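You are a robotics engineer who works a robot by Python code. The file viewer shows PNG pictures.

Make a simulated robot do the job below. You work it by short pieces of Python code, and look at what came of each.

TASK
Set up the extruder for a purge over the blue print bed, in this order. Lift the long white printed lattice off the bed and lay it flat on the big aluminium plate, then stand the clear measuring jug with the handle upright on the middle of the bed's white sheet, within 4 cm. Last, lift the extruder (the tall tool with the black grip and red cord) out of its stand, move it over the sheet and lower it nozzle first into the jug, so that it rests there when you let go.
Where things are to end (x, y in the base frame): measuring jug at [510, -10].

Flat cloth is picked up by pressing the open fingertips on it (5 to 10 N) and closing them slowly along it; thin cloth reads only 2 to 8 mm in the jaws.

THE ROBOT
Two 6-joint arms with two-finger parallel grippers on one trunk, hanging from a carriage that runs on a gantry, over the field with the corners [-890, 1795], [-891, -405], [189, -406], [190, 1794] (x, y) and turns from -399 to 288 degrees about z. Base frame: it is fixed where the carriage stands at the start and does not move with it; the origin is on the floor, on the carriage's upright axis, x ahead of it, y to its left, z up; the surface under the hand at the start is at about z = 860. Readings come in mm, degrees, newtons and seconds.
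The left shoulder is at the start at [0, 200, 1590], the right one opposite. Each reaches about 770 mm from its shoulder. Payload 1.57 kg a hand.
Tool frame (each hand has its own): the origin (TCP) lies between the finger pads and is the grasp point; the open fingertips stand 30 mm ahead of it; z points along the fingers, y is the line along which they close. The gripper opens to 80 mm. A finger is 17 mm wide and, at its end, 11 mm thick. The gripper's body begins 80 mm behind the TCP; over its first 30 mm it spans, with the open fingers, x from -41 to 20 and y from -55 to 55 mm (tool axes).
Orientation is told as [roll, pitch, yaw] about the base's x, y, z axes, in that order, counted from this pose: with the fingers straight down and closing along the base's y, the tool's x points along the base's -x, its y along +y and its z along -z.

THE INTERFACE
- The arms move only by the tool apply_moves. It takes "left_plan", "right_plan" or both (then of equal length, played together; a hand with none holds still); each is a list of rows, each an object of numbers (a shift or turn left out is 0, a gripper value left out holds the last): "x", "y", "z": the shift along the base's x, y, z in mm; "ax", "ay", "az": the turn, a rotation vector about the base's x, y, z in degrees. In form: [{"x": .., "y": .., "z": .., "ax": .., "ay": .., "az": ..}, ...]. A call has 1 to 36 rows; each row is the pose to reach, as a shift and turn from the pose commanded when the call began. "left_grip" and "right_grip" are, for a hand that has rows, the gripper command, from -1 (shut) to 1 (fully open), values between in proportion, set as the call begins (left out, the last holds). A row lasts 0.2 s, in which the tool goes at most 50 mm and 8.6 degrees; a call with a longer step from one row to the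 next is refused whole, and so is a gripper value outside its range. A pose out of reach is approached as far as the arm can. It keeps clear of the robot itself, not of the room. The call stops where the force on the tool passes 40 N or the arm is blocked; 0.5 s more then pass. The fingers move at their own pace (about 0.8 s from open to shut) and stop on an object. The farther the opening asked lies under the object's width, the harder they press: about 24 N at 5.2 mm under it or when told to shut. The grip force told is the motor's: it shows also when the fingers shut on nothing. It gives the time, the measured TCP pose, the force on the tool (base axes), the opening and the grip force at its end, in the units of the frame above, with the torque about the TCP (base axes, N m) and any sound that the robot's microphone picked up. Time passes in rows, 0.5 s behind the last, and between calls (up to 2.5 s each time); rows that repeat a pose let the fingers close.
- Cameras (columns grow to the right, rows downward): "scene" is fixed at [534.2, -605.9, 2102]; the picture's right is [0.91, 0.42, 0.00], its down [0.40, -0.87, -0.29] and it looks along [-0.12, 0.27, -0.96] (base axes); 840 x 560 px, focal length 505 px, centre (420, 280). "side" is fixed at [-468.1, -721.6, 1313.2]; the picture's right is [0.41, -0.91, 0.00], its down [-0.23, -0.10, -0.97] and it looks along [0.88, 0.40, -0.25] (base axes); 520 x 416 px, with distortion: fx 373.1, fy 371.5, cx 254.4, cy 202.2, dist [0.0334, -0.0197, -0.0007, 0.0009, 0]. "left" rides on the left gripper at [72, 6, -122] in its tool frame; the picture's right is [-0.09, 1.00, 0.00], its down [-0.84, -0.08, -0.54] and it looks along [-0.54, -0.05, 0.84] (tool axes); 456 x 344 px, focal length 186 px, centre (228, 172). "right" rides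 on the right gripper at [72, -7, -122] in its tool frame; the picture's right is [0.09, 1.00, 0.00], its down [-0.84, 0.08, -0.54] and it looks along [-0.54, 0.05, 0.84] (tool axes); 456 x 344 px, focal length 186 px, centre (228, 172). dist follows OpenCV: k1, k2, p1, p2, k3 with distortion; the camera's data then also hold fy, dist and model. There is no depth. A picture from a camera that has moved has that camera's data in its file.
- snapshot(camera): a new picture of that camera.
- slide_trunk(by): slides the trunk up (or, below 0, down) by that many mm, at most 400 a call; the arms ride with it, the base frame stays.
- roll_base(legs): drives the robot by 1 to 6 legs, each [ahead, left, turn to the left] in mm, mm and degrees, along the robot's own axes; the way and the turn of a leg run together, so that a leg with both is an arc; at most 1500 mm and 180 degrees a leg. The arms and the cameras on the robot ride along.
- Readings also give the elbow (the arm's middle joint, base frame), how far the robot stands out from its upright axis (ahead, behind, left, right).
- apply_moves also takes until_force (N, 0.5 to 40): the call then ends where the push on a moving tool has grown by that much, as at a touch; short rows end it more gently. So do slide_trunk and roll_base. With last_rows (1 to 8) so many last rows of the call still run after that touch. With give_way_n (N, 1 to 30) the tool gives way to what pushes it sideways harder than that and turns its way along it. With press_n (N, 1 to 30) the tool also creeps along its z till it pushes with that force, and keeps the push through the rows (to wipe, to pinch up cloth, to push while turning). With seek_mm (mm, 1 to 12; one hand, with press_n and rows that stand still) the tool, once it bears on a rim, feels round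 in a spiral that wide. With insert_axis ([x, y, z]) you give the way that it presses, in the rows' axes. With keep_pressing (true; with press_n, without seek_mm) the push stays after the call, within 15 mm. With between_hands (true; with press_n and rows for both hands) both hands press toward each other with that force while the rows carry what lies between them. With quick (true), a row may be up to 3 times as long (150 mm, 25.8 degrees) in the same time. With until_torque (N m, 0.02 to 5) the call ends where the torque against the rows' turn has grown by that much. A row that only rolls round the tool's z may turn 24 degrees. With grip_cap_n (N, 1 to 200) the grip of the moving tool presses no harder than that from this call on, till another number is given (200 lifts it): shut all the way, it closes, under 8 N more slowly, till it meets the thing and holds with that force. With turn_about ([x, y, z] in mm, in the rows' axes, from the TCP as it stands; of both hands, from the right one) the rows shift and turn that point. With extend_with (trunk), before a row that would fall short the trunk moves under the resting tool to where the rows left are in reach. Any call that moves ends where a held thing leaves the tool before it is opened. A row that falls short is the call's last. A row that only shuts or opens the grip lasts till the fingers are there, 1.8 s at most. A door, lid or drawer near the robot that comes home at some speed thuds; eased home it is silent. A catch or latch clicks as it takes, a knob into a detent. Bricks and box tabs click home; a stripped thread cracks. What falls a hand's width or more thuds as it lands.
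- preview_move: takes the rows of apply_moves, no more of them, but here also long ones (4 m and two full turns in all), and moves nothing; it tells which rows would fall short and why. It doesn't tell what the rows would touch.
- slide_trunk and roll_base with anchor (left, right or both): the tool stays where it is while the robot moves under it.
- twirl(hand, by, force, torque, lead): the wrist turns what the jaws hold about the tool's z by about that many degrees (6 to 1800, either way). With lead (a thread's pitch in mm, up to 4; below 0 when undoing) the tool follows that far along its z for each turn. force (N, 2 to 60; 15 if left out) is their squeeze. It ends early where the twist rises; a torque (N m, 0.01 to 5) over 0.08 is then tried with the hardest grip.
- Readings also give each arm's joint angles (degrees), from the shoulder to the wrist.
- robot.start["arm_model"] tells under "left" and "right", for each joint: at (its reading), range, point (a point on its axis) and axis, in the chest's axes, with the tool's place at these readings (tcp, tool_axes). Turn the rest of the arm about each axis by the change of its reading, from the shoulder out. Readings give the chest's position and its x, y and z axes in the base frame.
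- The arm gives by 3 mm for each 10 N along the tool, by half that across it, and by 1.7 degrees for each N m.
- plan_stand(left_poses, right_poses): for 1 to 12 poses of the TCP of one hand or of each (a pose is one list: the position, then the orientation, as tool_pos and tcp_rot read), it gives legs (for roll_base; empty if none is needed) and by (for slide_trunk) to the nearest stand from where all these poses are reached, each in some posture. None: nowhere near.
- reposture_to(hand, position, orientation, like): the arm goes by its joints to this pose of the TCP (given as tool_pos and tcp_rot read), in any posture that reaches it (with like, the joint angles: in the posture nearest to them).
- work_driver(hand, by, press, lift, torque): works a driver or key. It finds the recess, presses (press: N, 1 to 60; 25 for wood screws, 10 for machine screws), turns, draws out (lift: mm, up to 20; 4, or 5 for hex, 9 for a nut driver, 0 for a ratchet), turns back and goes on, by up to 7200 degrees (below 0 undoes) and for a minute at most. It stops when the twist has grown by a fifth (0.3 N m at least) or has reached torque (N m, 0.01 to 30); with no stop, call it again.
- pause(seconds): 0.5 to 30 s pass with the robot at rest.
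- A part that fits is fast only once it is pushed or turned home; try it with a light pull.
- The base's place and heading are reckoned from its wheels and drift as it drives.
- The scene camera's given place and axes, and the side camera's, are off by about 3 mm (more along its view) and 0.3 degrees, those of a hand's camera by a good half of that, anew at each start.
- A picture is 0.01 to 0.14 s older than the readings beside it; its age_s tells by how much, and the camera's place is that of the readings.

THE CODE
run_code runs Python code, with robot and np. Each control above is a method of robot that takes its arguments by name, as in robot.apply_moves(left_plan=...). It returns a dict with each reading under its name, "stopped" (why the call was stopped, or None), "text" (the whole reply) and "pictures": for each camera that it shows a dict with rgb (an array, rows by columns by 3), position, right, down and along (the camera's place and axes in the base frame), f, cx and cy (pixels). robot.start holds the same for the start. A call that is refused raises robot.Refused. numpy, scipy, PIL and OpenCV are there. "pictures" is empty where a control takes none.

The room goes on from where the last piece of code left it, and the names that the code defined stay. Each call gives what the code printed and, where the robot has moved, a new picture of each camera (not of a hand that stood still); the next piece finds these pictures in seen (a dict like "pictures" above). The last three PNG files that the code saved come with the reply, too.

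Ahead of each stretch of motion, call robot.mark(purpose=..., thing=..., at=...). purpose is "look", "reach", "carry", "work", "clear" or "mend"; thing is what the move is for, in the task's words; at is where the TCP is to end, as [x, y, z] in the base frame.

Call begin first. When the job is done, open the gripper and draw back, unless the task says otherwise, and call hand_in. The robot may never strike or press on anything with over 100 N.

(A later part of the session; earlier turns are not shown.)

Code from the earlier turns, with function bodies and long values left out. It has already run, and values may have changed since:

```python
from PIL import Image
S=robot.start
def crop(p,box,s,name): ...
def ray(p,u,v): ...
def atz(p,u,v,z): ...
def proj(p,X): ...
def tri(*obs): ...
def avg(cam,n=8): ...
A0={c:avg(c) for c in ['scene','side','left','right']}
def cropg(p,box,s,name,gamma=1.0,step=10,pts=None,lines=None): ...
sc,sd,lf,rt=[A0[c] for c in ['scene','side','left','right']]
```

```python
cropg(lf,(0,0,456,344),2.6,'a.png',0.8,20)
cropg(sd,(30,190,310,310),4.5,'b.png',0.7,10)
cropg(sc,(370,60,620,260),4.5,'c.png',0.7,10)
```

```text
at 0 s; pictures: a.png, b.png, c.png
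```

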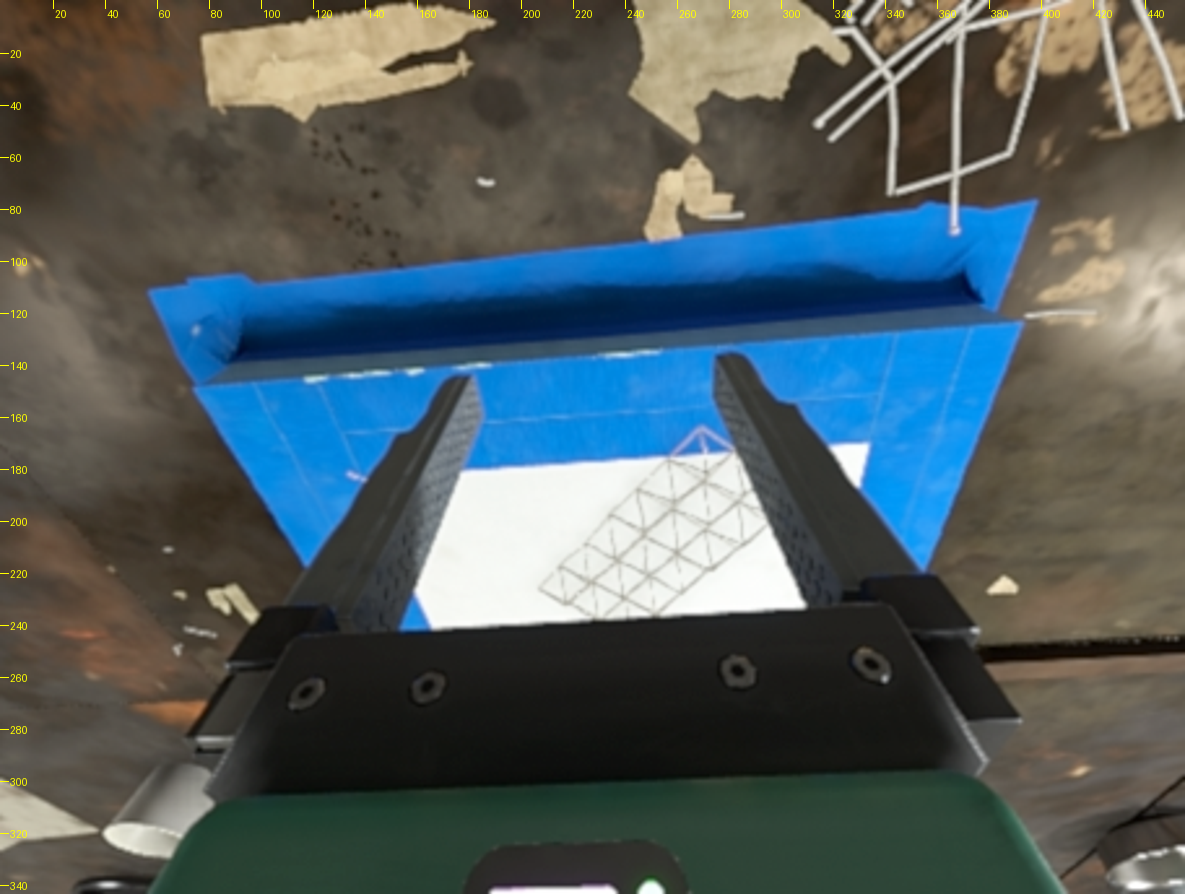

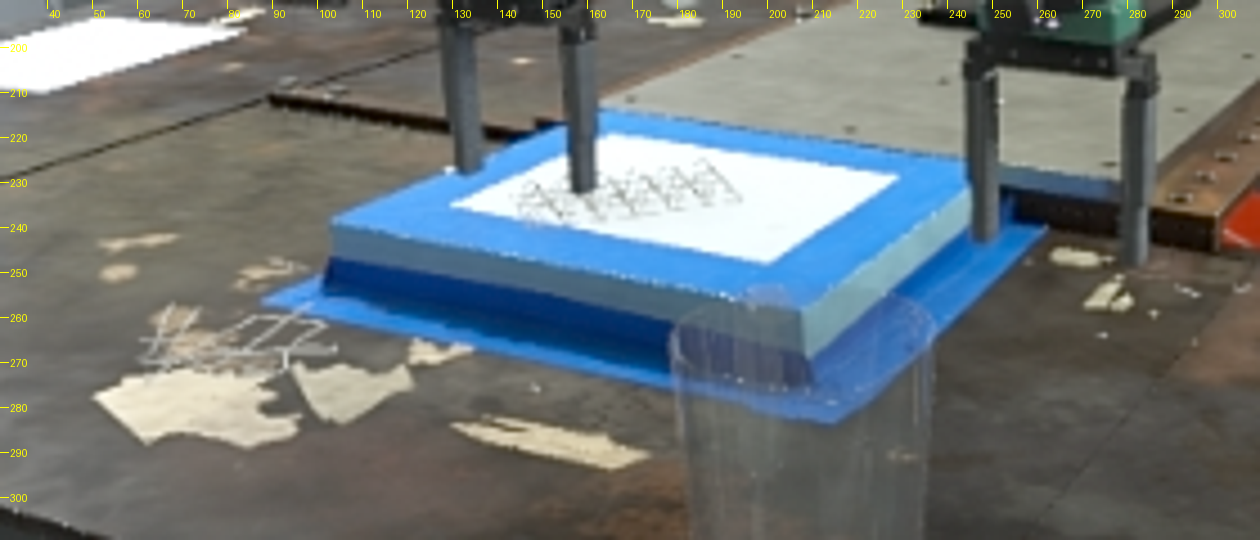

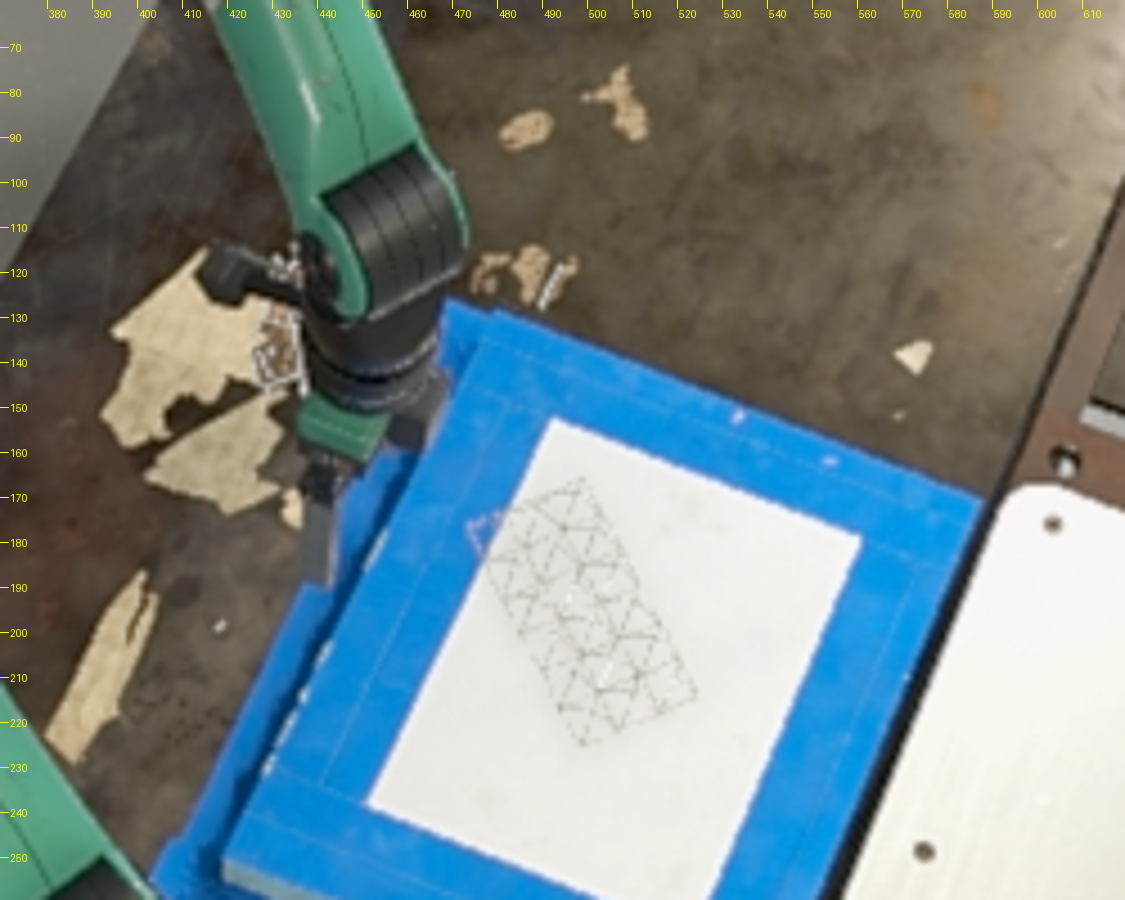

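```python
from scipy.optimize import least_squares
from scipy.spatial.transform import Rotation as Rot
obs={
'shNR':dict(scene=(451,238),side=(200.5,248.3),right=(389.5,173.5)),
'shNL':dict(scene=(492.3,152.3),side=(129,235),left=(333.5,169.6)),
'shFR':dict(scene=(523.5,268),side=(230,228.6)),
'shFL':dict(scene=(561,179),side=(164.5,219.2)),
'bedNR':dict(scene=(419,250.3),side=(207.7,258.4),right=(367.5,126.8),left=(73.5,148)),
'bedNL':dict(scene=(479.5,128),side=(103,238.7),left=(393,123)),
'tapeNL':dict(scene=(468.5,125.5),side=(87,256.7),left=(398.7,76)),
'tapeNR':dict(side=(215,283.8),left=(56.3,111),right=(325.5,81.6)),
'tapeFR':dict(scene=(529.5,316),side=(262.3,240)),
'c1':dict(scene=(498.7,225),right=(404.5,226),left=(206.5,226)),
'c2':dict(scene=(473.5,175.5),left=(269.5,163.5)),
'c3':dict(scene=(524.5,214.5),right=(418,246.5)),
'bit1':dict(scene=(449.3,327.6),side=(274.6,264),right=(233.8,190),left=(64,211)),
'bit2':dict(scene=(464,342.7),side=(286,259.2),right=(221.3,208.6),left=(68.6,228.2)),
'bit3':dict(scene=(480,353.7),side=(293.4,254.1),right=(215.4,225),left=(76.5,242.5)),
'bit4':dict(scene=(418.4,198.7),side=(148.5,275.6),left=(186.4,69.6)),
'chip':dict(scene=(573,138.6),left=(385.3,224.6)),
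'h1':dict(scene=(541.8,331.1),side=(276,226)),
'h2':dict(scene=(574.8,248.7),side=(218.4,218.2),right=(407.6,319.5)),
'h3':dict(scene=(603.5,176),side=(169.7,211.5)),
'h4':dict(scene=(640,276),side=(239,207.7)),
'h5':dict(scene=(611.2,361.7),side=(291.6,213.8)),
'h6':dict(scene=(695.3,398.6),side=(306.7,202)),
'h7':dict(scene=(666.3,200.8),side=(193.3,202)),
'stFL':dict(scene=(342.5,394),right=(40,68),side=(351.8,308)),
'stNL':dict(scene=(280.7,364.3),side=(336.4,350.8)),
'stFR':dict(scene=(302.7,475),side=(450.7,329)),
'bodyNL':dict(scene=(247,380.7),side=(380.3,211.7)),
'bodyNR':dict(scene=(222,426.5),side=(437.3,218)),
'flNL':dict(scene=(268.3,370.2),side=(357,257)),
'flNR':dict(scene=(230,442.2),side=(453.3,271.3)),
'flFR':dict(scene=(273,464.8),side=(450,251.3)),
'flFL':dict(scene=(310.3,390.5),side=(365.5,240.5)),
}
def adj(p,x):
    q=dict(p);R=Rot.from_rotvec(np.radians(x[3:])).as_matrix()
    q['position']=np.array(p['position'])+x[:3]
    for k in('right','down','along'):q[k]=R@np.array(p[k])
    return q
cams=['scene','side','left','right'];names=list(obs)
X0=np.array([tri(*[(A0[c],*uv) for c,uv in obs[n].items()])[0] for n in names])
def res(x):
    C={c:adj(A0[c],x[6*i:6*i+6]) for i,c in enumerate(cams)}
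    X=x[25:].reshape(-1,3);r=[]
    for n,Xi in zip(names,X):
        for c,uv in obs[n].items(): r+=list((proj(C[c],Xi)[0]+x[24]-uv)/0.4)
    for i,c in enumerate(cams):
        s=1 if i<2 else .55
        r+=list(x[6*i:6*i+3]/(3*s))+list(x[6*i+3:6*i+6]/(.25*s))
    r.append((x[24]+.25)/.3)
    return np.array(r)
o=least_squares(res,np.r_[np.zeros(25),X0.ravel()],loss='soft_l1')
print(o.x[:24].reshape(4,6).round(2),o.x[24],np.sqrt(np.mean(o.fun**2)))
XX=dict(zip(names,o.x[25:].reshape(-1,3)))
for n in names: print(n,XX[n].round(1))
cal={c:o.x[6*i:6*i+6] for i,c in enumerate(cams)}; pxo=o.x[24]
```

```text
[[-0.04 -1.87 -0.3  -0.18 -0.04  0.2 ]
 [-1.56  1.92  0.34  0.22 -0.12 -0.16]
 [-1.01 -0.61  1.16 -0.09  0.02  0.07]
 [ 2.09  0.6  -1.18 -0.02  0.02 -0.03]] -0.30235885104839305 5.816259717799843
shNR [ 408.5 -148.1  910.5]
shNL [409.4 121.3 913.1]
shFR [ 603.2 -145.   911.5]
shFL [602.4 125.4 911.9]
bedNR [ 348.4 -210.9  911.1]
bedNL [350.4 175.3 913.6]
tapeNL [309.8 204.5 861.5]
tapeNR [ 311.2 -252.5  860.2]
tapeFR [ 665.9 -238.1  863. ]
c1 [504.9 -65.6 911.6]
c2 [391.   35.3 915.1]
c3 [553.  -10.5 912.6]
bit1 [ 495.2 -349.9  861.1]
bit2 [ 543.4 -368.8  860.6]
bit3 [ 590.  -377.3  860.8]
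bit4 [278.1 -60.6 861.6]
chip [593.  288.8 859.7]
h1 [ 701.2 -274.5  909.1]
h2 [683.8 -53.4 978.8]
h3 [701.3 179.9 910.8]
h4 [872.6 -43.3 908.7]
h5 [ 875.6 -273.8  907.7]
h6 [1078.1 -273.9  909. ]
h7 [871.8 180.2 910.4]
stFL [ 328.  -604.8  864.3]
stNL [ 159.  -605.6  863.7]
stFR [ 328.8 -805.   863.8]
bodyNL [ 198.6 -660.1 1134.7]
bodyNR [ 198.7 -750.4 1134. ]
flNL [ 196.3 -627.  1044.2]
flNR [ 197.9 -783.2 1044.7]
flFR [ 296.7 -783.4 1044.7]
flFL [ 295.  -627.4 1043.7]
at 0 s; pictures: none, as the robot has not moved
```

```python
del obs['h2']['right']
o=least_squares(res,o.x,loss='soft_l1')
print(o.x[:24].reshape(4,6).round(2),o.x[24],np.sqrt(np.mean(o.fun**2)),np.abs(o.fun).max())
XX=dict(zip(names,o.x[25:].reshape(-1,3)))
for n in names: print(n,XX[n].round(1))
cal={c:o.x[6*i:6*i+6] for i,c in enumerate(cams)}; pxo=o.x[24]
def fix(p,c):
    if c in('scene','side'): q=adj(p,cal[c])
    else:
        B0=np.array([A0[c][k] for k in('right','down','along')]).T;B=np.array([p[k] for k in('right','down','along')]).T
        M=B@B0.T; q=adj(p,np.r_[M@cal[c][:3],M@cal[c][3:]])
    q['cx']=p['cx']+pxo;q['cy']=p['cy']+pxo; return q
sc,sd,lf,rt=[fix(A0[c],c) for c in cams]
print('cap top',tri((sc,233.5,410.5),(sd,415.3,150.5)))
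print('jug rim c',tri((sc,311,248.7),(sd,208,265)))
print('jug base c',tri((sc,320,268.5),(sd,210,327.5)))
def circ(c,r,n=48): 
    t=np.linspace(0,2*np.pi,n+1); return np.array(c)+r*np.stack([np.cos(t),np.sin(t),0*t],1)
def fitc(pts,x0):
    def r(x):
        return [ (np.linalg.norm(atz(p,u,v,x[2])[:2]-x[:2])-x[3]) for p,u,v in pts]
    q=least_squares(r,x0); return q.x.round(1),np.round(q.fun,1)
rim=[(sc,*q) for q in [(312,224.6),(325,227.5),(333,236),(336.6,249),(333.5,259.5),(322,270.5),(309,273.5),(299,271.6),(289.7,235.8),(298,228.5)]]+[(sd,*q) for q in [(178.2,265),(237.8,265),(229,256),(186,257.5),(220,276)]]
print(fitc(rim,[150,-350,1000,55]))
bas=[(sc,*q) for q in [(320,286.7),(330,284),(338,274),(310,284.5),(301.3,269)]]+[(sd,*q) for q in [(233.6,327),(210,341),(222,339),(230,334),(186.3,330)]]
print(fitc(bas,[150,-350,862,45]))
```

```text
[[ 0.27 -2.04 -0.5  -0.17 -0.01  0.16]
 [-1.35  2.54  1.27  0.18 -0.06 -0.18]
 [-1.01 -0.47  0.9  -0.1   0.01  0.05]
 [ 1.62  0.38 -1.25  0.01 -0.03 -0.  ]] -0.317181243089339 0.4108603686375131 2.1325233515712227
shNR [ 408.4 -147.8  910.3]
shNL [409.7 121.5 912.5]
shFR [ 603.3 -145.   910.8]
shFL [602.8 125.7 911. ]
bedNR [ 348.2 -210.7  910.9]
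bedNL [350.7 175.6 913. ]
tapeNL [310.  204.8 861. ]
tapeNR [ 311.1 -252.5  859.9]
tapeFR [ 666.  -238.2  862.3]
c1 [504.7 -65.4 911.7]
c2 [391.2  35.5 914.7]
c3 [552.8 -10.3 912.9]
bit1 [ 495.2 -349.9  860.9]
bit2 [ 543.4 -368.8  860.4]
bit3 [ 590.  -377.3  860.7]
bit4 [278.1 -60.5 861.3]
chip [593.4 289.  859.3]
h1 [ 701.3 -274.6  908.4]
h2 [702.  -42.9 908.6]
h3 [701.7 180.1 909.8]
h4 [873.  -43.3 907.6]
h5 [ 875.8 -273.9  906.8]
h6 [1078.4 -274.2  907.7]
h7 [872.4 180.5 909.2]
stFL [ 327.9 -604.8  864.2]
stNL [ 158.8 -605.5  863.8]
stFR [ 328.5 -804.9  863.9]
bodyNL [ 198.5 -659.9 1134.9]
bodyNR [ 198.6 -750.2 1134.2]
flNL [ 196.1 -626.9 1044.4]
flNR [ 197.7 -783.  1044.9]
flFR [ 296.5 -783.3 1044.8]
flFL [ 294.9 -627.3 1043.7]
cap top (array([ 239.3, -705.2, 1239.9]), [0.1, 0.1])
jug rim c (array([ 133.8, -343.3, 1002.4]), [0.2, 0.2])
jug base c (array([ 129.2, -346.8,  862.2]), [0.8, 0.8])
(array([ 133.3, -343.7, 1003.9,   60.4]), array([-0.3,  0.5, -1.1, -0.2,  0.1,  0.3, -0.1, -0.1, -0.5, -0.5, -0.5,
        0.5, -1. ,  2.2,  0.8]))
(array([ 130.3, -346.5,  862.9,   49.6]), array([ 0.2,  0.8, -0.8,  0.4, -0.4, -0.8, -0.9,  0.8,  0.1,  0.6]))
at 0 s; pictures: none, as the robot has not moved
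```

```python
AM=S['arm_model']
def fk(hand,q,all=False):
    m=AM[hand];R=np.eye(3);t=np.zeros(3);pts=[]
    for i in range(7):
        a=np.array(m['axis'][i]);p=np.array(m['point'][i]);pts.append(R@p+t)
        if np.linalg.norm(a)<.5: continue
        Ri=Rot.from_rotvec(a/np.linalg.norm(a)*np.radians(q[i]-m['at'][i])).as_matrix()
        t=R@(p-Ri@p)+t;R=R@Ri
    X=R@np.array(m['tcp'])+t;T=R@np.array(m['tool_axes']).T
    return (X,T,pts) if all else (X,T)
R0=np.diag([-1.,1,-1])
def RT(rpy): return Rot.from_euler('xyz',rpy,degrees=True).as_matrix()@R0
def Rz(a): return Rot.from_euler('z',a,degrees=True).as_matrix()
idx=[0,1,3,4,5,6]
def ik(hand,X,T,base,q0):
    bx,by,h,H=base;Xc=Rz(-h)@(np.array(X,float)-[bx,by,H]);Tc=Rz(-h)@T
    rg=np.array(AM[hand]['range'])[idx]
    def r(v):
        q=np.zeros(7);q[idx]=v;x,t=fk(hand,q)
        return np.r_[x-Xc,300*Rot.from_matrix(t@Tc.T).as_rotvec()]
    s=least_squares(r,np.clip(np.array(q0,float)[idx],rg[:,0]+.01,rg[:,1]-.01),bounds=(rg[:,0],rg[:,1]))
    q=np.zeros(7);q[idx]=s.x;return q.round(1),round(float(np.linalg.norm(s.fun)),1)
print('plate edge',[atz(sc,*q,908).round() for q in [(528.5,330),(592,170),(702,345),(728,264)]])
print('handle',[atz(sc,*q,990).round() for q in [(335,237),(341,235),(337.5,246.5),(346.5,243.5),(346,241)]],'spout',atz(sc,281,258,1003).round())
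print('cord',[atz(sc,*q,863).round() for q in [(305,503),(350,495),(375,472),(415,464),(460,492),(472,530),(460,559)]],'cup',atz(sc,563,465,900).round())
print('cord side',[atz(sd,*q,863).round() for q in [(476,334),(470,322),(490,290),(500,302),(519,318),(455,263)]])
print(robot.plan_stand(left_poses=[[472,12,941,0,0,-42]]))
print(robot.plan_stand(left_poses=[[770,0,941,0,0,-90]]))
print(robot.plan_stand(right_poses=[[770,-60,941,0,0,-90]]))
print(robot.preview_move(left_plan=[dict(x=137,y=27,z=0,az=-42)])['text'])
print(robot.preview_move(left_plan=[dict(z=-20),dict(z=-40),dict(z=-60),dict(z=-80)])['text'])
sd32=fix(avg('side',24),'side')
a=sd32['rgb'][245:345,170:245].astype(float);a=np.clip((a-30)*3.2,0,255).astype(np.uint8)
Image.fromarray(a).resize((750,1000),Image.BICUBIC).save('a.png')
cropg(lf,(140,125,320,200),6,'b.png',0.5,10)
```

```text
plate edge [array([ 671., -285.,  908.]), array([669., 186., 908.]), array([1059., -147.,  908.]), array([1062.,   78.,  908.])]
handle [array([ 167., -290.,  990.]), array([ 177., -280.,  990.]), array([ 183., -309.,  990.]), array([ 199., -294.,  990.]), array([ 195., -289.,  990.])] spout [  82. -392. 1003.]
cord [array([ 361., -855.,  863.]), array([ 446., -797.,  863.]), array([ 476., -730.,  863.]), array([ 552., -676.,  863.]), array([ 670., -687.,  863.]), array([ 726., -748.,  863.]), array([ 725., -812.,  863.])] cup [ 853. -537.  900.]
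cord side [array([ 332., -851.,  863.]), array([ 376., -844.,  863.]), array([ 562., -903.,  863.]), array([ 502., -916.,  863.]), array([ 438., -942.,  863.]), array([ 715., -834.,  863.])]
{'stopped': None, 'text': 'legs: None\nby: None', 'legs': None, 'by': None, 'pictures': {}}
{'stopped': None, 'text': 'legs: None\nby: None', 'legs': None, 'by': None, 'pictures': {}}
{'stopped': None, 'text': 'legs: None\nby: None', 'legs': None, 'by': None, 'pictures': {}}
left hand would fall short: row 1 (row 1: joint 5 at its end (1 is at the shoulder); short by 134.0 mm and 41.0 degrees; no clear posture reaches the last pose from here; with extend_with the robot looks for a place from which the rows are in reach)
left hand would fall short: row 1, 2, 3, 4 (row 1: joint 5 at its end (1 is at the shoulder); short by 16.0 mm and 0.0 degrees; no clear posture reaches the last pose from here; with extend_with the robot looks for a place from which the rows are in reach)
at 0 s; pictures: scene, side, a.png, b.png
```

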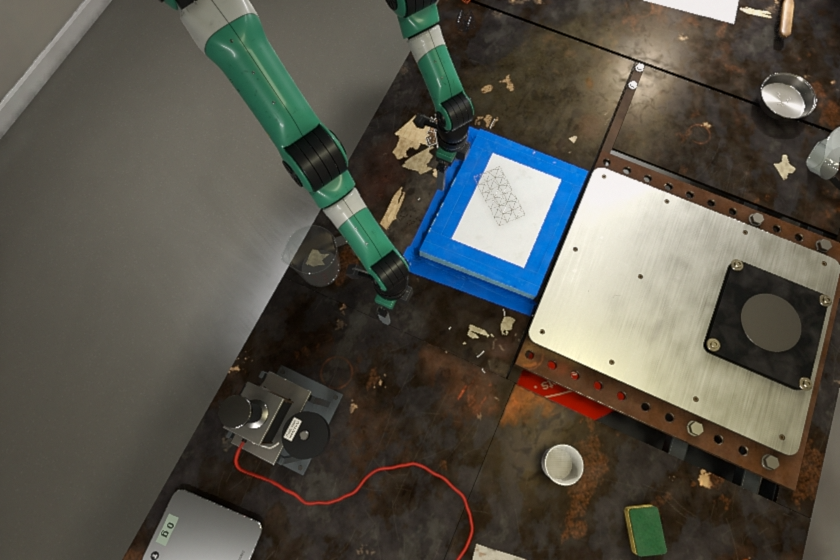

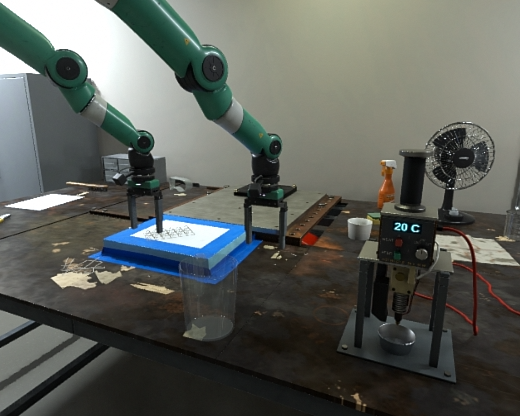

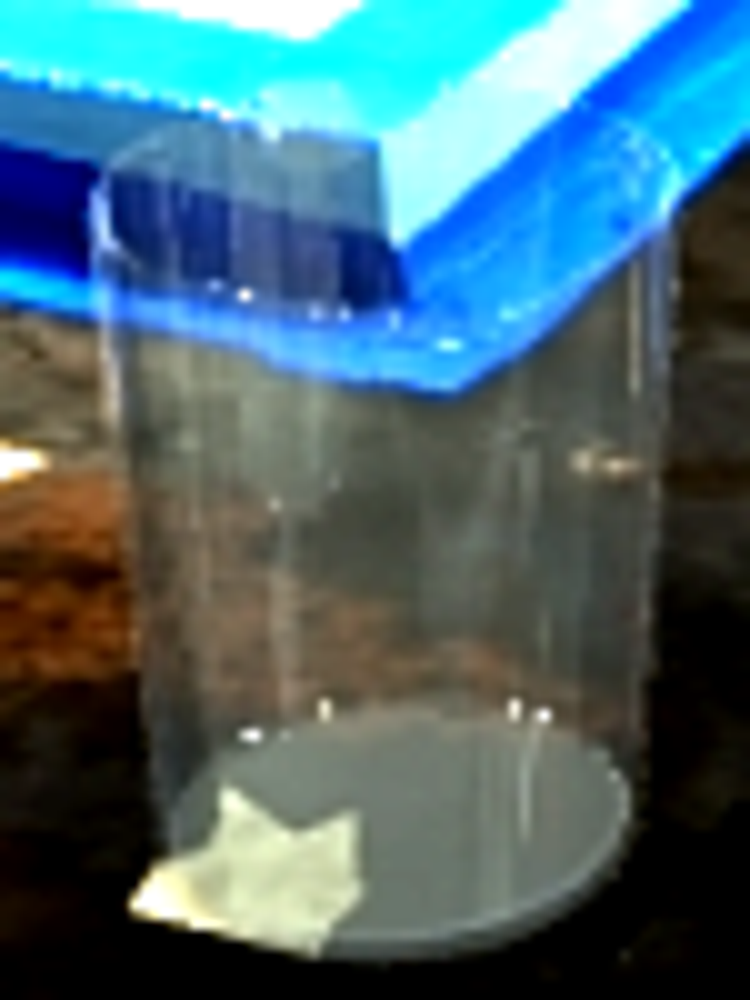

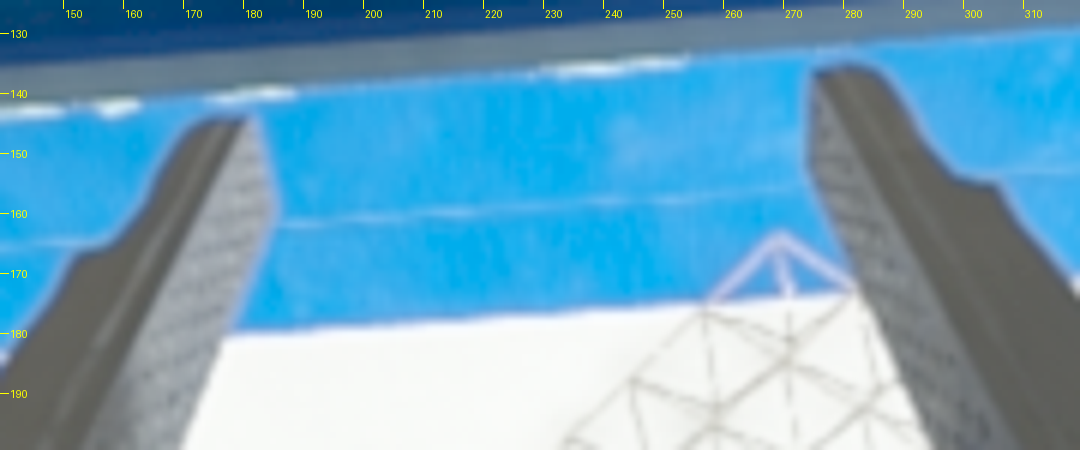

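```python
nodes={0:[(206.5,226),(215,217.5),(225,208.5),(234.5,197.5),(245,187.7),(256.7,176.3),(269.5,163.8)],
1:[(217.5,232),(227,223.5),(237,215),(247.5,205.5),(258.5,195.5),(270.5,185),(282.5,173)],
2:[(229,237.5),(239.5,229.5),(249.5,221),(260,212),(271,203),(283.5,192.7)],
3:[None,(251.5,236),(261.5,227.7),(273,218.7),(285,209.5)]}
for j,L in nodes.items(): print(j,[atz(lf,*q,912.5)[:2].round(1).tolist() if q else None for q in L])
print([atz(sc,*q,912.5)[:2].round(1) for q in [(498.7,225),(473.5,175.5),(524.5,214.5),(499,165.5)]])
print([atz(rt,*q,911.5)[:2].round(1) for q in [(404.5,226),(410,233),(414.5,240),(418,246.5),(423,218.3),(441,211)]])
def latnode(x,i,j,z=0):
    a=np.radians(x[2]);u=np.array([np.cos(a),np.sin(a),0]);v=np.array([-np.sin(a),np.cos(a),0])
    return np.array([x[0],x[1],x[5]+z])+(3-i)*x[3]*u+(j-1.5)*x[4]*v
LO=[(lf,i,j,q) for j,L in nodes.items() for i,q in enumerate(L) if q and j==0]+[(sc,0,0,(498.7,225)),(sc,6,0,(473.5,175.5)),(sc,0,3,(524.5,214.5)),(sc,6,3,(499,165.5)),(rt,0,0,(404.5,226)),(rt,0,1,(410,233)),(rt,0,2,(414.5,240)),(rt,0,3,(418,246.5)),(rt,1,0,(423,218.3)),(rt,2,0,(441,211))]
s=least_squares(lambda x:np.concatenate([proj(p,latnode(x,i,j))[0]-q for p,i,j,q in LO]),[472,12,-42,25,25,912]);print(s.x.round(2),np.abs(s.fun).max());LX=s.x
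def latlines(x,h=18):
    L=[[latnode(x,i,0),latnode(x,i,3)] for i in range(7)]+[[latnode(x,0,j),latnode(x,6,j)] for j in range(4)]
    return L
ap=[latnode(LX,i+.5,j+.5,18) for i in range(6) for j in range(3)]
cropg(lf,(190,145,320,255),8,'a.png',1.5,pts=ap,lines=latlines(LX))
cropg(rt,(390,195,456,260),12,'b.png',1.5,pts=ap,lines=latlines(LX))
```

```text
0 [[504.0, -65.2], [485.4, -48.5], [467.3, -30.5], [446.4, -14.3], [429.5, 2.0], [411.3, 18.9], [392.9, 35.8]]
1 [[520.6, -48.8], [501.1, -30.6], [483.0, -12.9], [464.2, 4.4], [445.8, 21.2], [428.0, 38.2], [409.0, 53.8]]
2 [[536.7, -30.5], [517.6, -11.0], [498.5, 6.5], [479.7, 23.5], [462.3, 40.0], [443.8, 57.5]]
3 [None, [536.3, 8.8], [516.5, 26.0], [496.6, 44.4], [477.9, 62.1]]
[array([504. , -65.1]), array([391. ,  37.4]), array([553.1, -10.6]), array([440.7,  92.6])]
[array([504.9, -65.4]), array([520.6, -45.4]), array([537.6, -25.8]), array([554.5,  -7.8]), array([484.9, -46.9]), array([467. , -29.6])]
[472.66  12.98 -42.09  25.08  24.72 912.53] 1.2114315676291199
at 0 s; pictures: a.png, b.png
```

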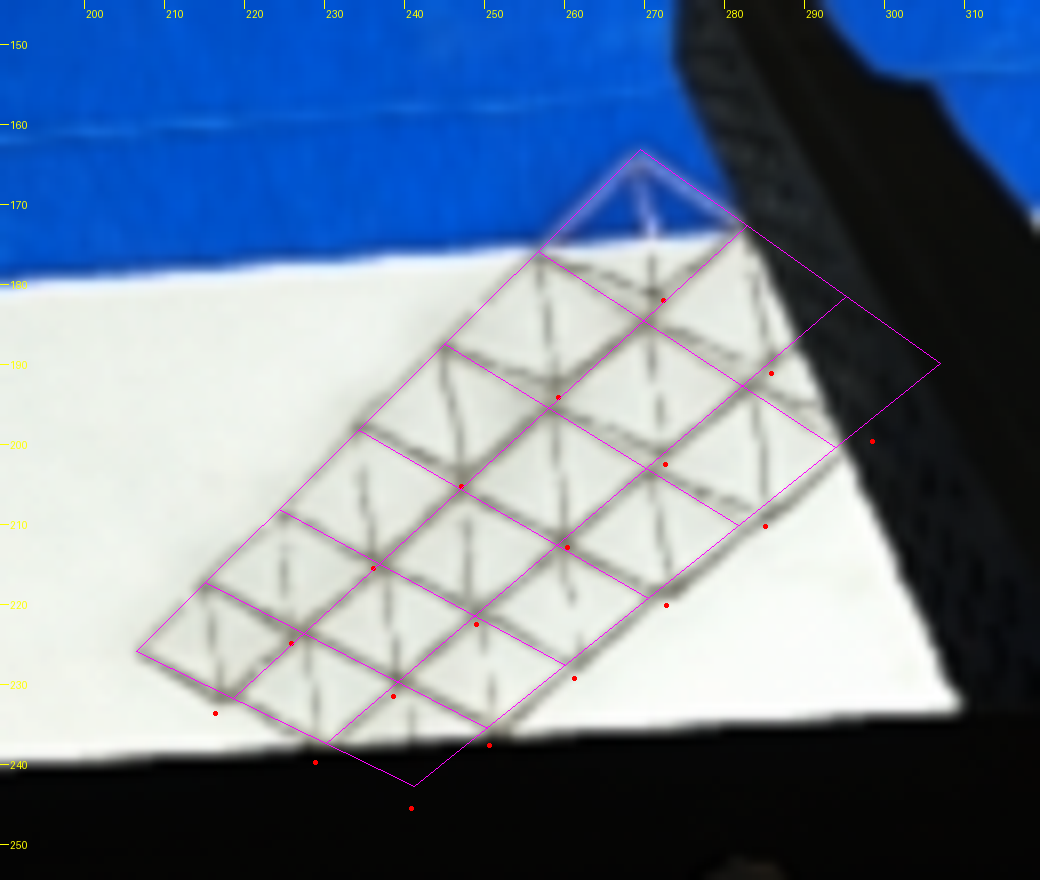

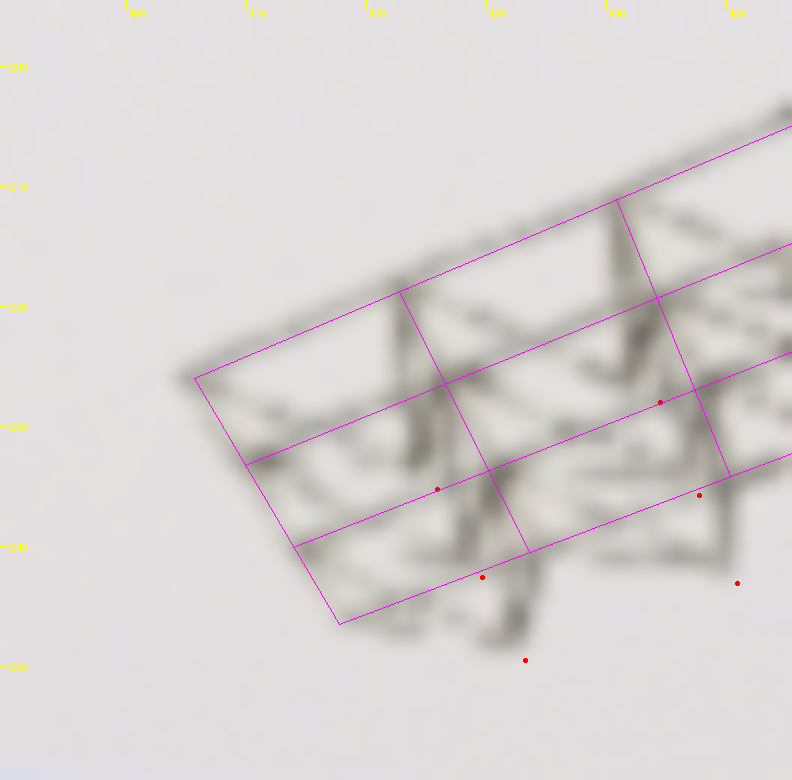

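```python
last=S
def pose(hand,r=None):
    r=r or last; return np.array(r[hand+'_tool_pos'],float),RT(r[hand+'_tcp_rot'])
def row(dX,dR):
    v=np.degrees(Rot.from_matrix(dR).as_rotvec())
    return dict(x=float(dX[0]),y=float(dX[1]),z=float(dX[2]),ax=float(v[0]),ay=float(v[1]),az=float(v[2]))
def ease(n):
    t=np.arange(1,n+1)/n; return 0.35*t+0.65*(3*t**2-2*t**3)
def jrows(hand,q1,n):
    q0=np.array(last[hand+'_joint angles']);C=np.array(last['chest axes']).T;C=Rz(last['robot x, y, heading'][2])
    X0,T0=fk(hand,q0);out=[]
    for s in ease(n):
        X,T=fk(hand,q0+s*(np.array(q1)-q0));out.append(row(C@(X-X0),C@T@T0.T@C.T))
    return out
def show(r):
    global last; last=r
    for k in ['stopped','t','right_tool_pos','right_tcp_rot','right_wrist_force','right_ft_torque','right_gripper_width','right_finger_force','right_joint angles','left_tool_pos','left_joint angles','robot x, y, heading','chest position']: print(k,r.get(k))
    for l in r['text'].split('\n'):
        if l.split(':')[0] not in S: print('>>',l)
qL=[5,10,0,82,0,-50,20]; qR=[52,49.5,0,4.5,0,-54,50]
print(fk('left',qL)[0],fk('right',qR)[0],Rot.from_matrix(fk('right',qR)[1]@R0).as_euler('xyz',degrees=True))
LP=jrows('left',qL,17);RP=jrows('right',qR,17)
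print(LP[-1],RP[-1])
print(robot.preview_move(left_plan=LP,right_plan=RP)['text'])
```

```text
[ 470.51947022  240.75709999 -484.90223861] [ 260.12239069 -532.62583684 -561.57722278] [-3.51381550e-03 -5.33740971e-04 -1.01994270e+02]
{'x': 134.97587024709202, 'y': 255.70888242717496, 'z': 105.71823696822696, 'ax': -5.5196440991876505, 'ay': -42.15828879624626, 'az': 23.83674500609403} {'x': -100.57458210537045, 'y': -158.7588317340801, 'z': 28.43393370536205, 'ax': -0.004928030458828093, 'ay': -0.0008545452502388418, 'az': -101.99999983787123}
every row is in reach
at 0 s; pictures: scene, side
```

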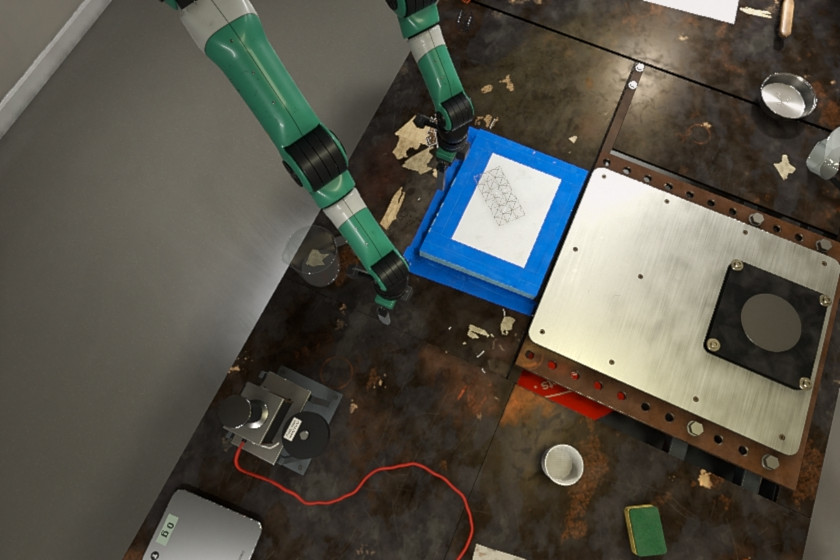

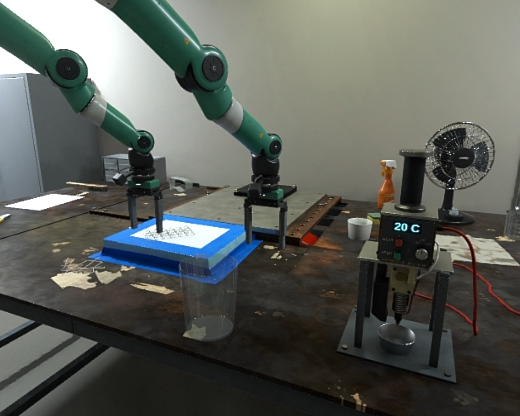

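```python
def leg(dx,dy,dh,h0):
    a=np.radians(dh)/2;k=np.sin(a)/a if abs(a)>1e-6 else 1
    v=Rz(-(h0+dh/2))@np.array([dx,dy,0])/k
    return [float(v[0]),float(v[1]),float(dh)]
robot.mark(purpose='reach',thing='long white printed lattice',at=[473,13,941])
r=robot.roll_base(legs=[leg(-118.6,54,60,0)]);show(r)
```

```text
stopped None
t 3.1
right_tool_pos [386.1, 180.3, 1001.1]
right_tcp_rot [0.0, -0.1, 60.1]
right_wrist_force [0.1, -0.6, 0.0]
right_ft_torque [0.0, 0.0, -0.04]
right_gripper_width 80.0
right_finger_force 0.2
right_joint angles [25.8, 42.0, 0.0, 13.0, 0.0, -55.0, -25.8]
left_tool_pos [64.1, 336.7, 1000.6]
left_joint angles [-32.6, 44.8, 0.0, 6.1, 0.0, -51.0, 32.6]
robot x, y, heading [-115.0, 54.7, 60.5]
chest position [-117.3, 53.9, 1590.3]
at 3 s; pictures: scene, right, left, side
```

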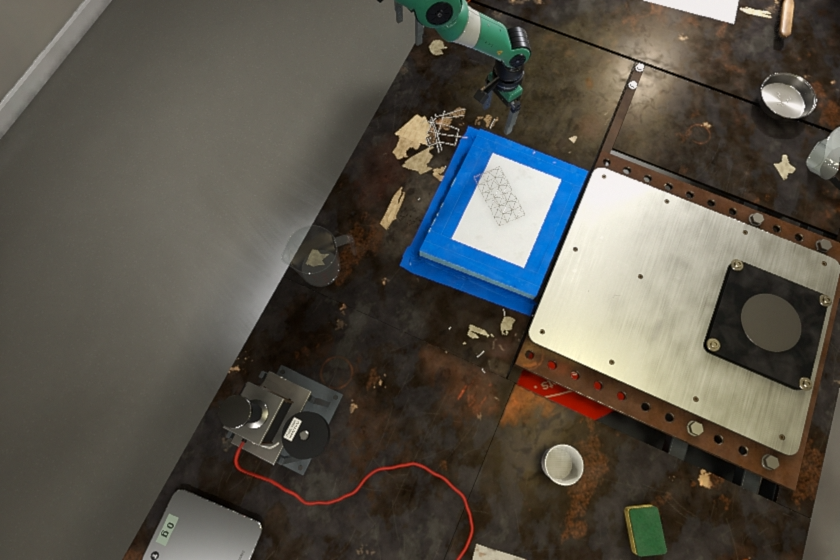

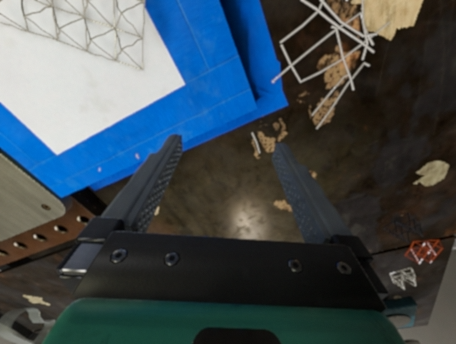

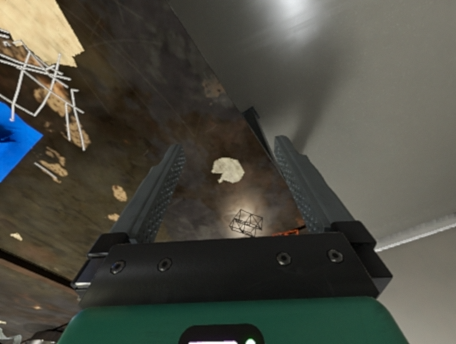

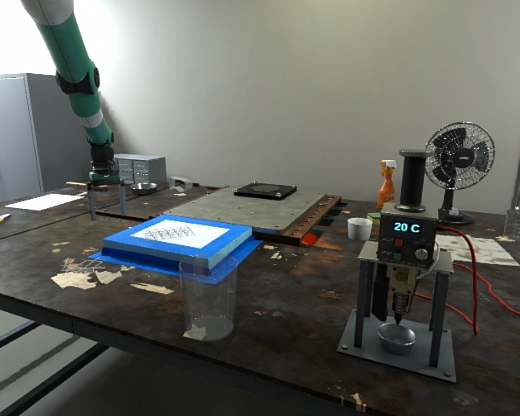

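```python
r1=fix(avg('right'),'right'); sc1=fix(avg('scene',16),'scene')
sheet=[XX[k] for k in ['shNR','shNL','shFL','shFR','shNR']]
cropg(r1,(0,0,200,170),6,'a.png',1.3,lines=[[latnode(LX,*k) for k in [(0,0),(0,3),(6,3),(6,0),(0,0)]],sheet])
cropg(sc1,(270,210,370,300),10,'b.png',0.6)
```

```text
at 3 s; pictures: a.png, b.png
```

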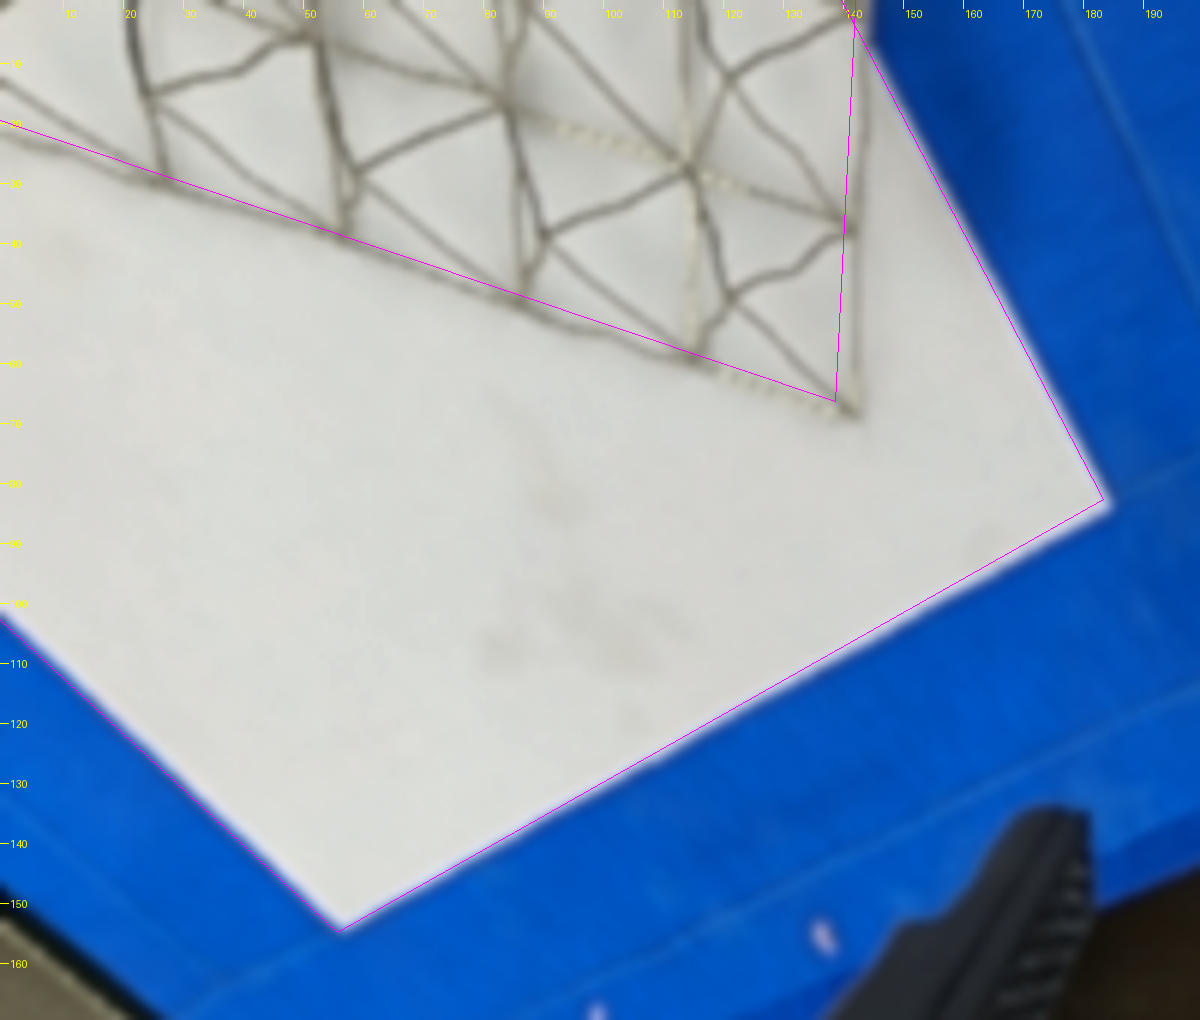

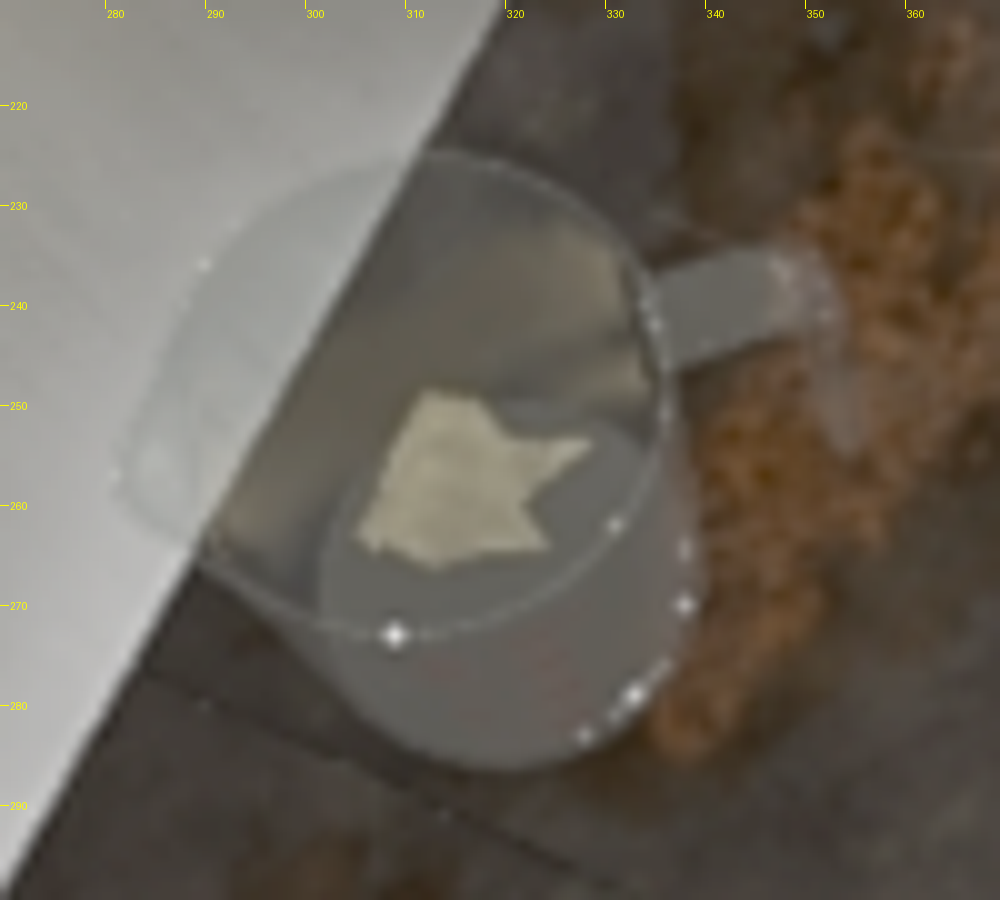

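```python
def chest():
    C=np.array(last['chest axes']);X,T=pose('right');x,t=fk('right',last['right_joint angles'])
    return Rot.from_matrix(T@t.T).as_euler('xyz',degrees=True)[2]
def jrows(hand,q1,n):
    q0=np.array(last[hand+'_joint angles']);C=Rz(chest())
    X0,T0=fk(hand,q0);out=[]
    for s in ease(n):
        X,T=fk(hand,q0+s*(np.array(q1)-q0));out.append(row(C@(X-X0),C@T@T0.T@C.T))
    return out
def wfk(hand,q):
    C=Rz(chest());X0,T0=fk(hand,last[hand+'_joint angles']);X,T=fk(hand,q);Xw,Tw=pose(hand)
    return Xw+C@(X-X0),C@T@T0.T@C.T@Tw
def rpy(T): return Rot.from_matrix(T@R0).as_euler('xyz',degrees=True)
def qv(v): return [v[0],v[1],0,53.8-v[1],0,-53.8,v[2]]
def rr(v):
    X,T=wfk('right',qv(v));return [X[0]-473,X[1]-13.8,rpy(T)[2]+42.1]
v=least_squares(rr,[52,49.5,50]).x;print(chest(),qv(v),wfk('right',qv(v))[0])
qL=[0,10,0,82,0,-50,25]
LP=jrows('left',qL,17);RP=jrows('right',qv(v),17)
t=robot.preview_move(left_plan=LP,right_plan=RP)['text'];print(t)
if t.startswith('every'):
    robot.mark(purpose='reach',thing='long white printed lattice',at=[473,14,941])
    r=robot.apply_moves(left_plan=LP,right_plan=RP,right_grip=1);show(r)
```

```text
60.09427014061203 [np.float64(51.99609229840271), np.float64(49.598414775390026), 0, np.float64(4.201585224609971), 0, -53.8, np.float64(50.203911602488255)] [ 473.           13.8        1029.37309049]
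every row is in reach
stopped None
t 7.2
right_tool_pos [474.3, 14.0, 1028.4]
right_tcp_rot [0.2, -0.1, -42.0]
right_wrist_force [0.4, 0.1, -0.1]
right_ft_torque [-0.03, 0.01, 0.0]
right_gripper_width 80.0
right_finger_force 0.1
right_joint angles [52.1, 50.2, 0.0, 2.7, 0.2, -52.7, 49.9]
left_tool_pos [-55.3, 563.8, 1104.2]
left_joint angles [0.1, 10.1, 0.0, 81.9, 0.0, -50.0, 24.8]
robot x, y, heading [-115.1, 54.7, 60.5]
chest position [-117.4, 53.9, 1590.4]
>> left joints allow a turn about the tool's z of: [190.0, -140.0]
>> right joints allow a turn about the tool's z of: [120.0, -220.0]
at 7 s; pictures: scene, right, left, side
```

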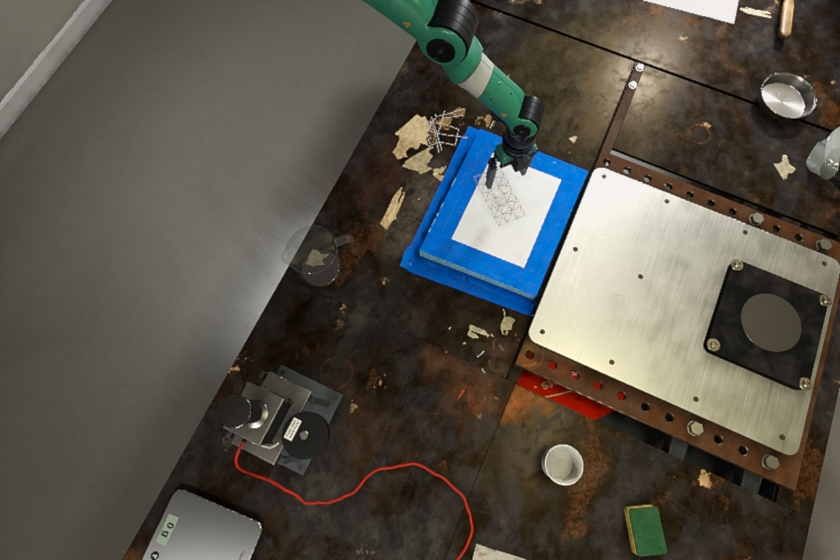

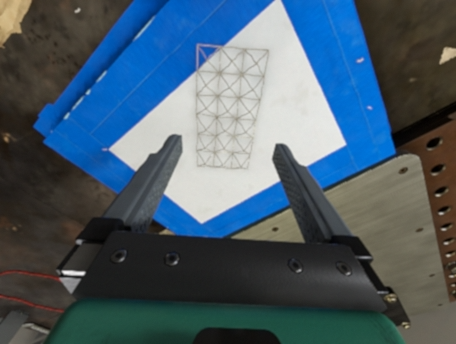

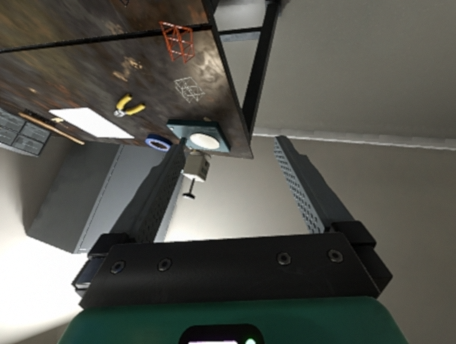

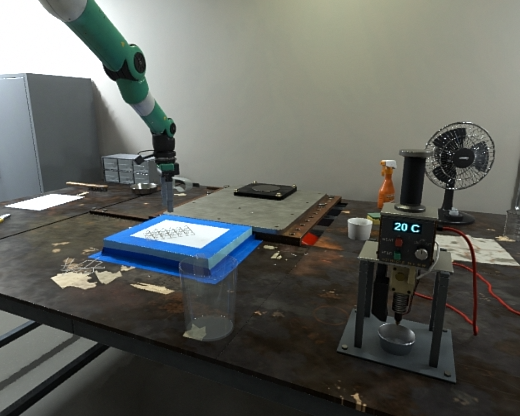

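```python
def tips(w=None,z=30):
    X,T=pose('right');w=w or last['right_gripper_width']
    return [[X+T@np.array([x,s*w/2,zz]) for x,zz in[(8.5,-40),(8.5,z),(-8.5,z),(-8.5,-40)]] for s in(-1,1)]
def outl(x): return [latnode(x,*k) for k in [(0,0),(0,3),(6,3),(6,0),(0,0)]]
r2=fix(avg('right'),'right')
cropg(r2,(160,35,300,185),7,'a.png',1.0,lines=tips(),pts=[latnode(LX,i,j) for i in range(7) for j in range(4)])
```

```text
at 7 s; pictures: a.png
```

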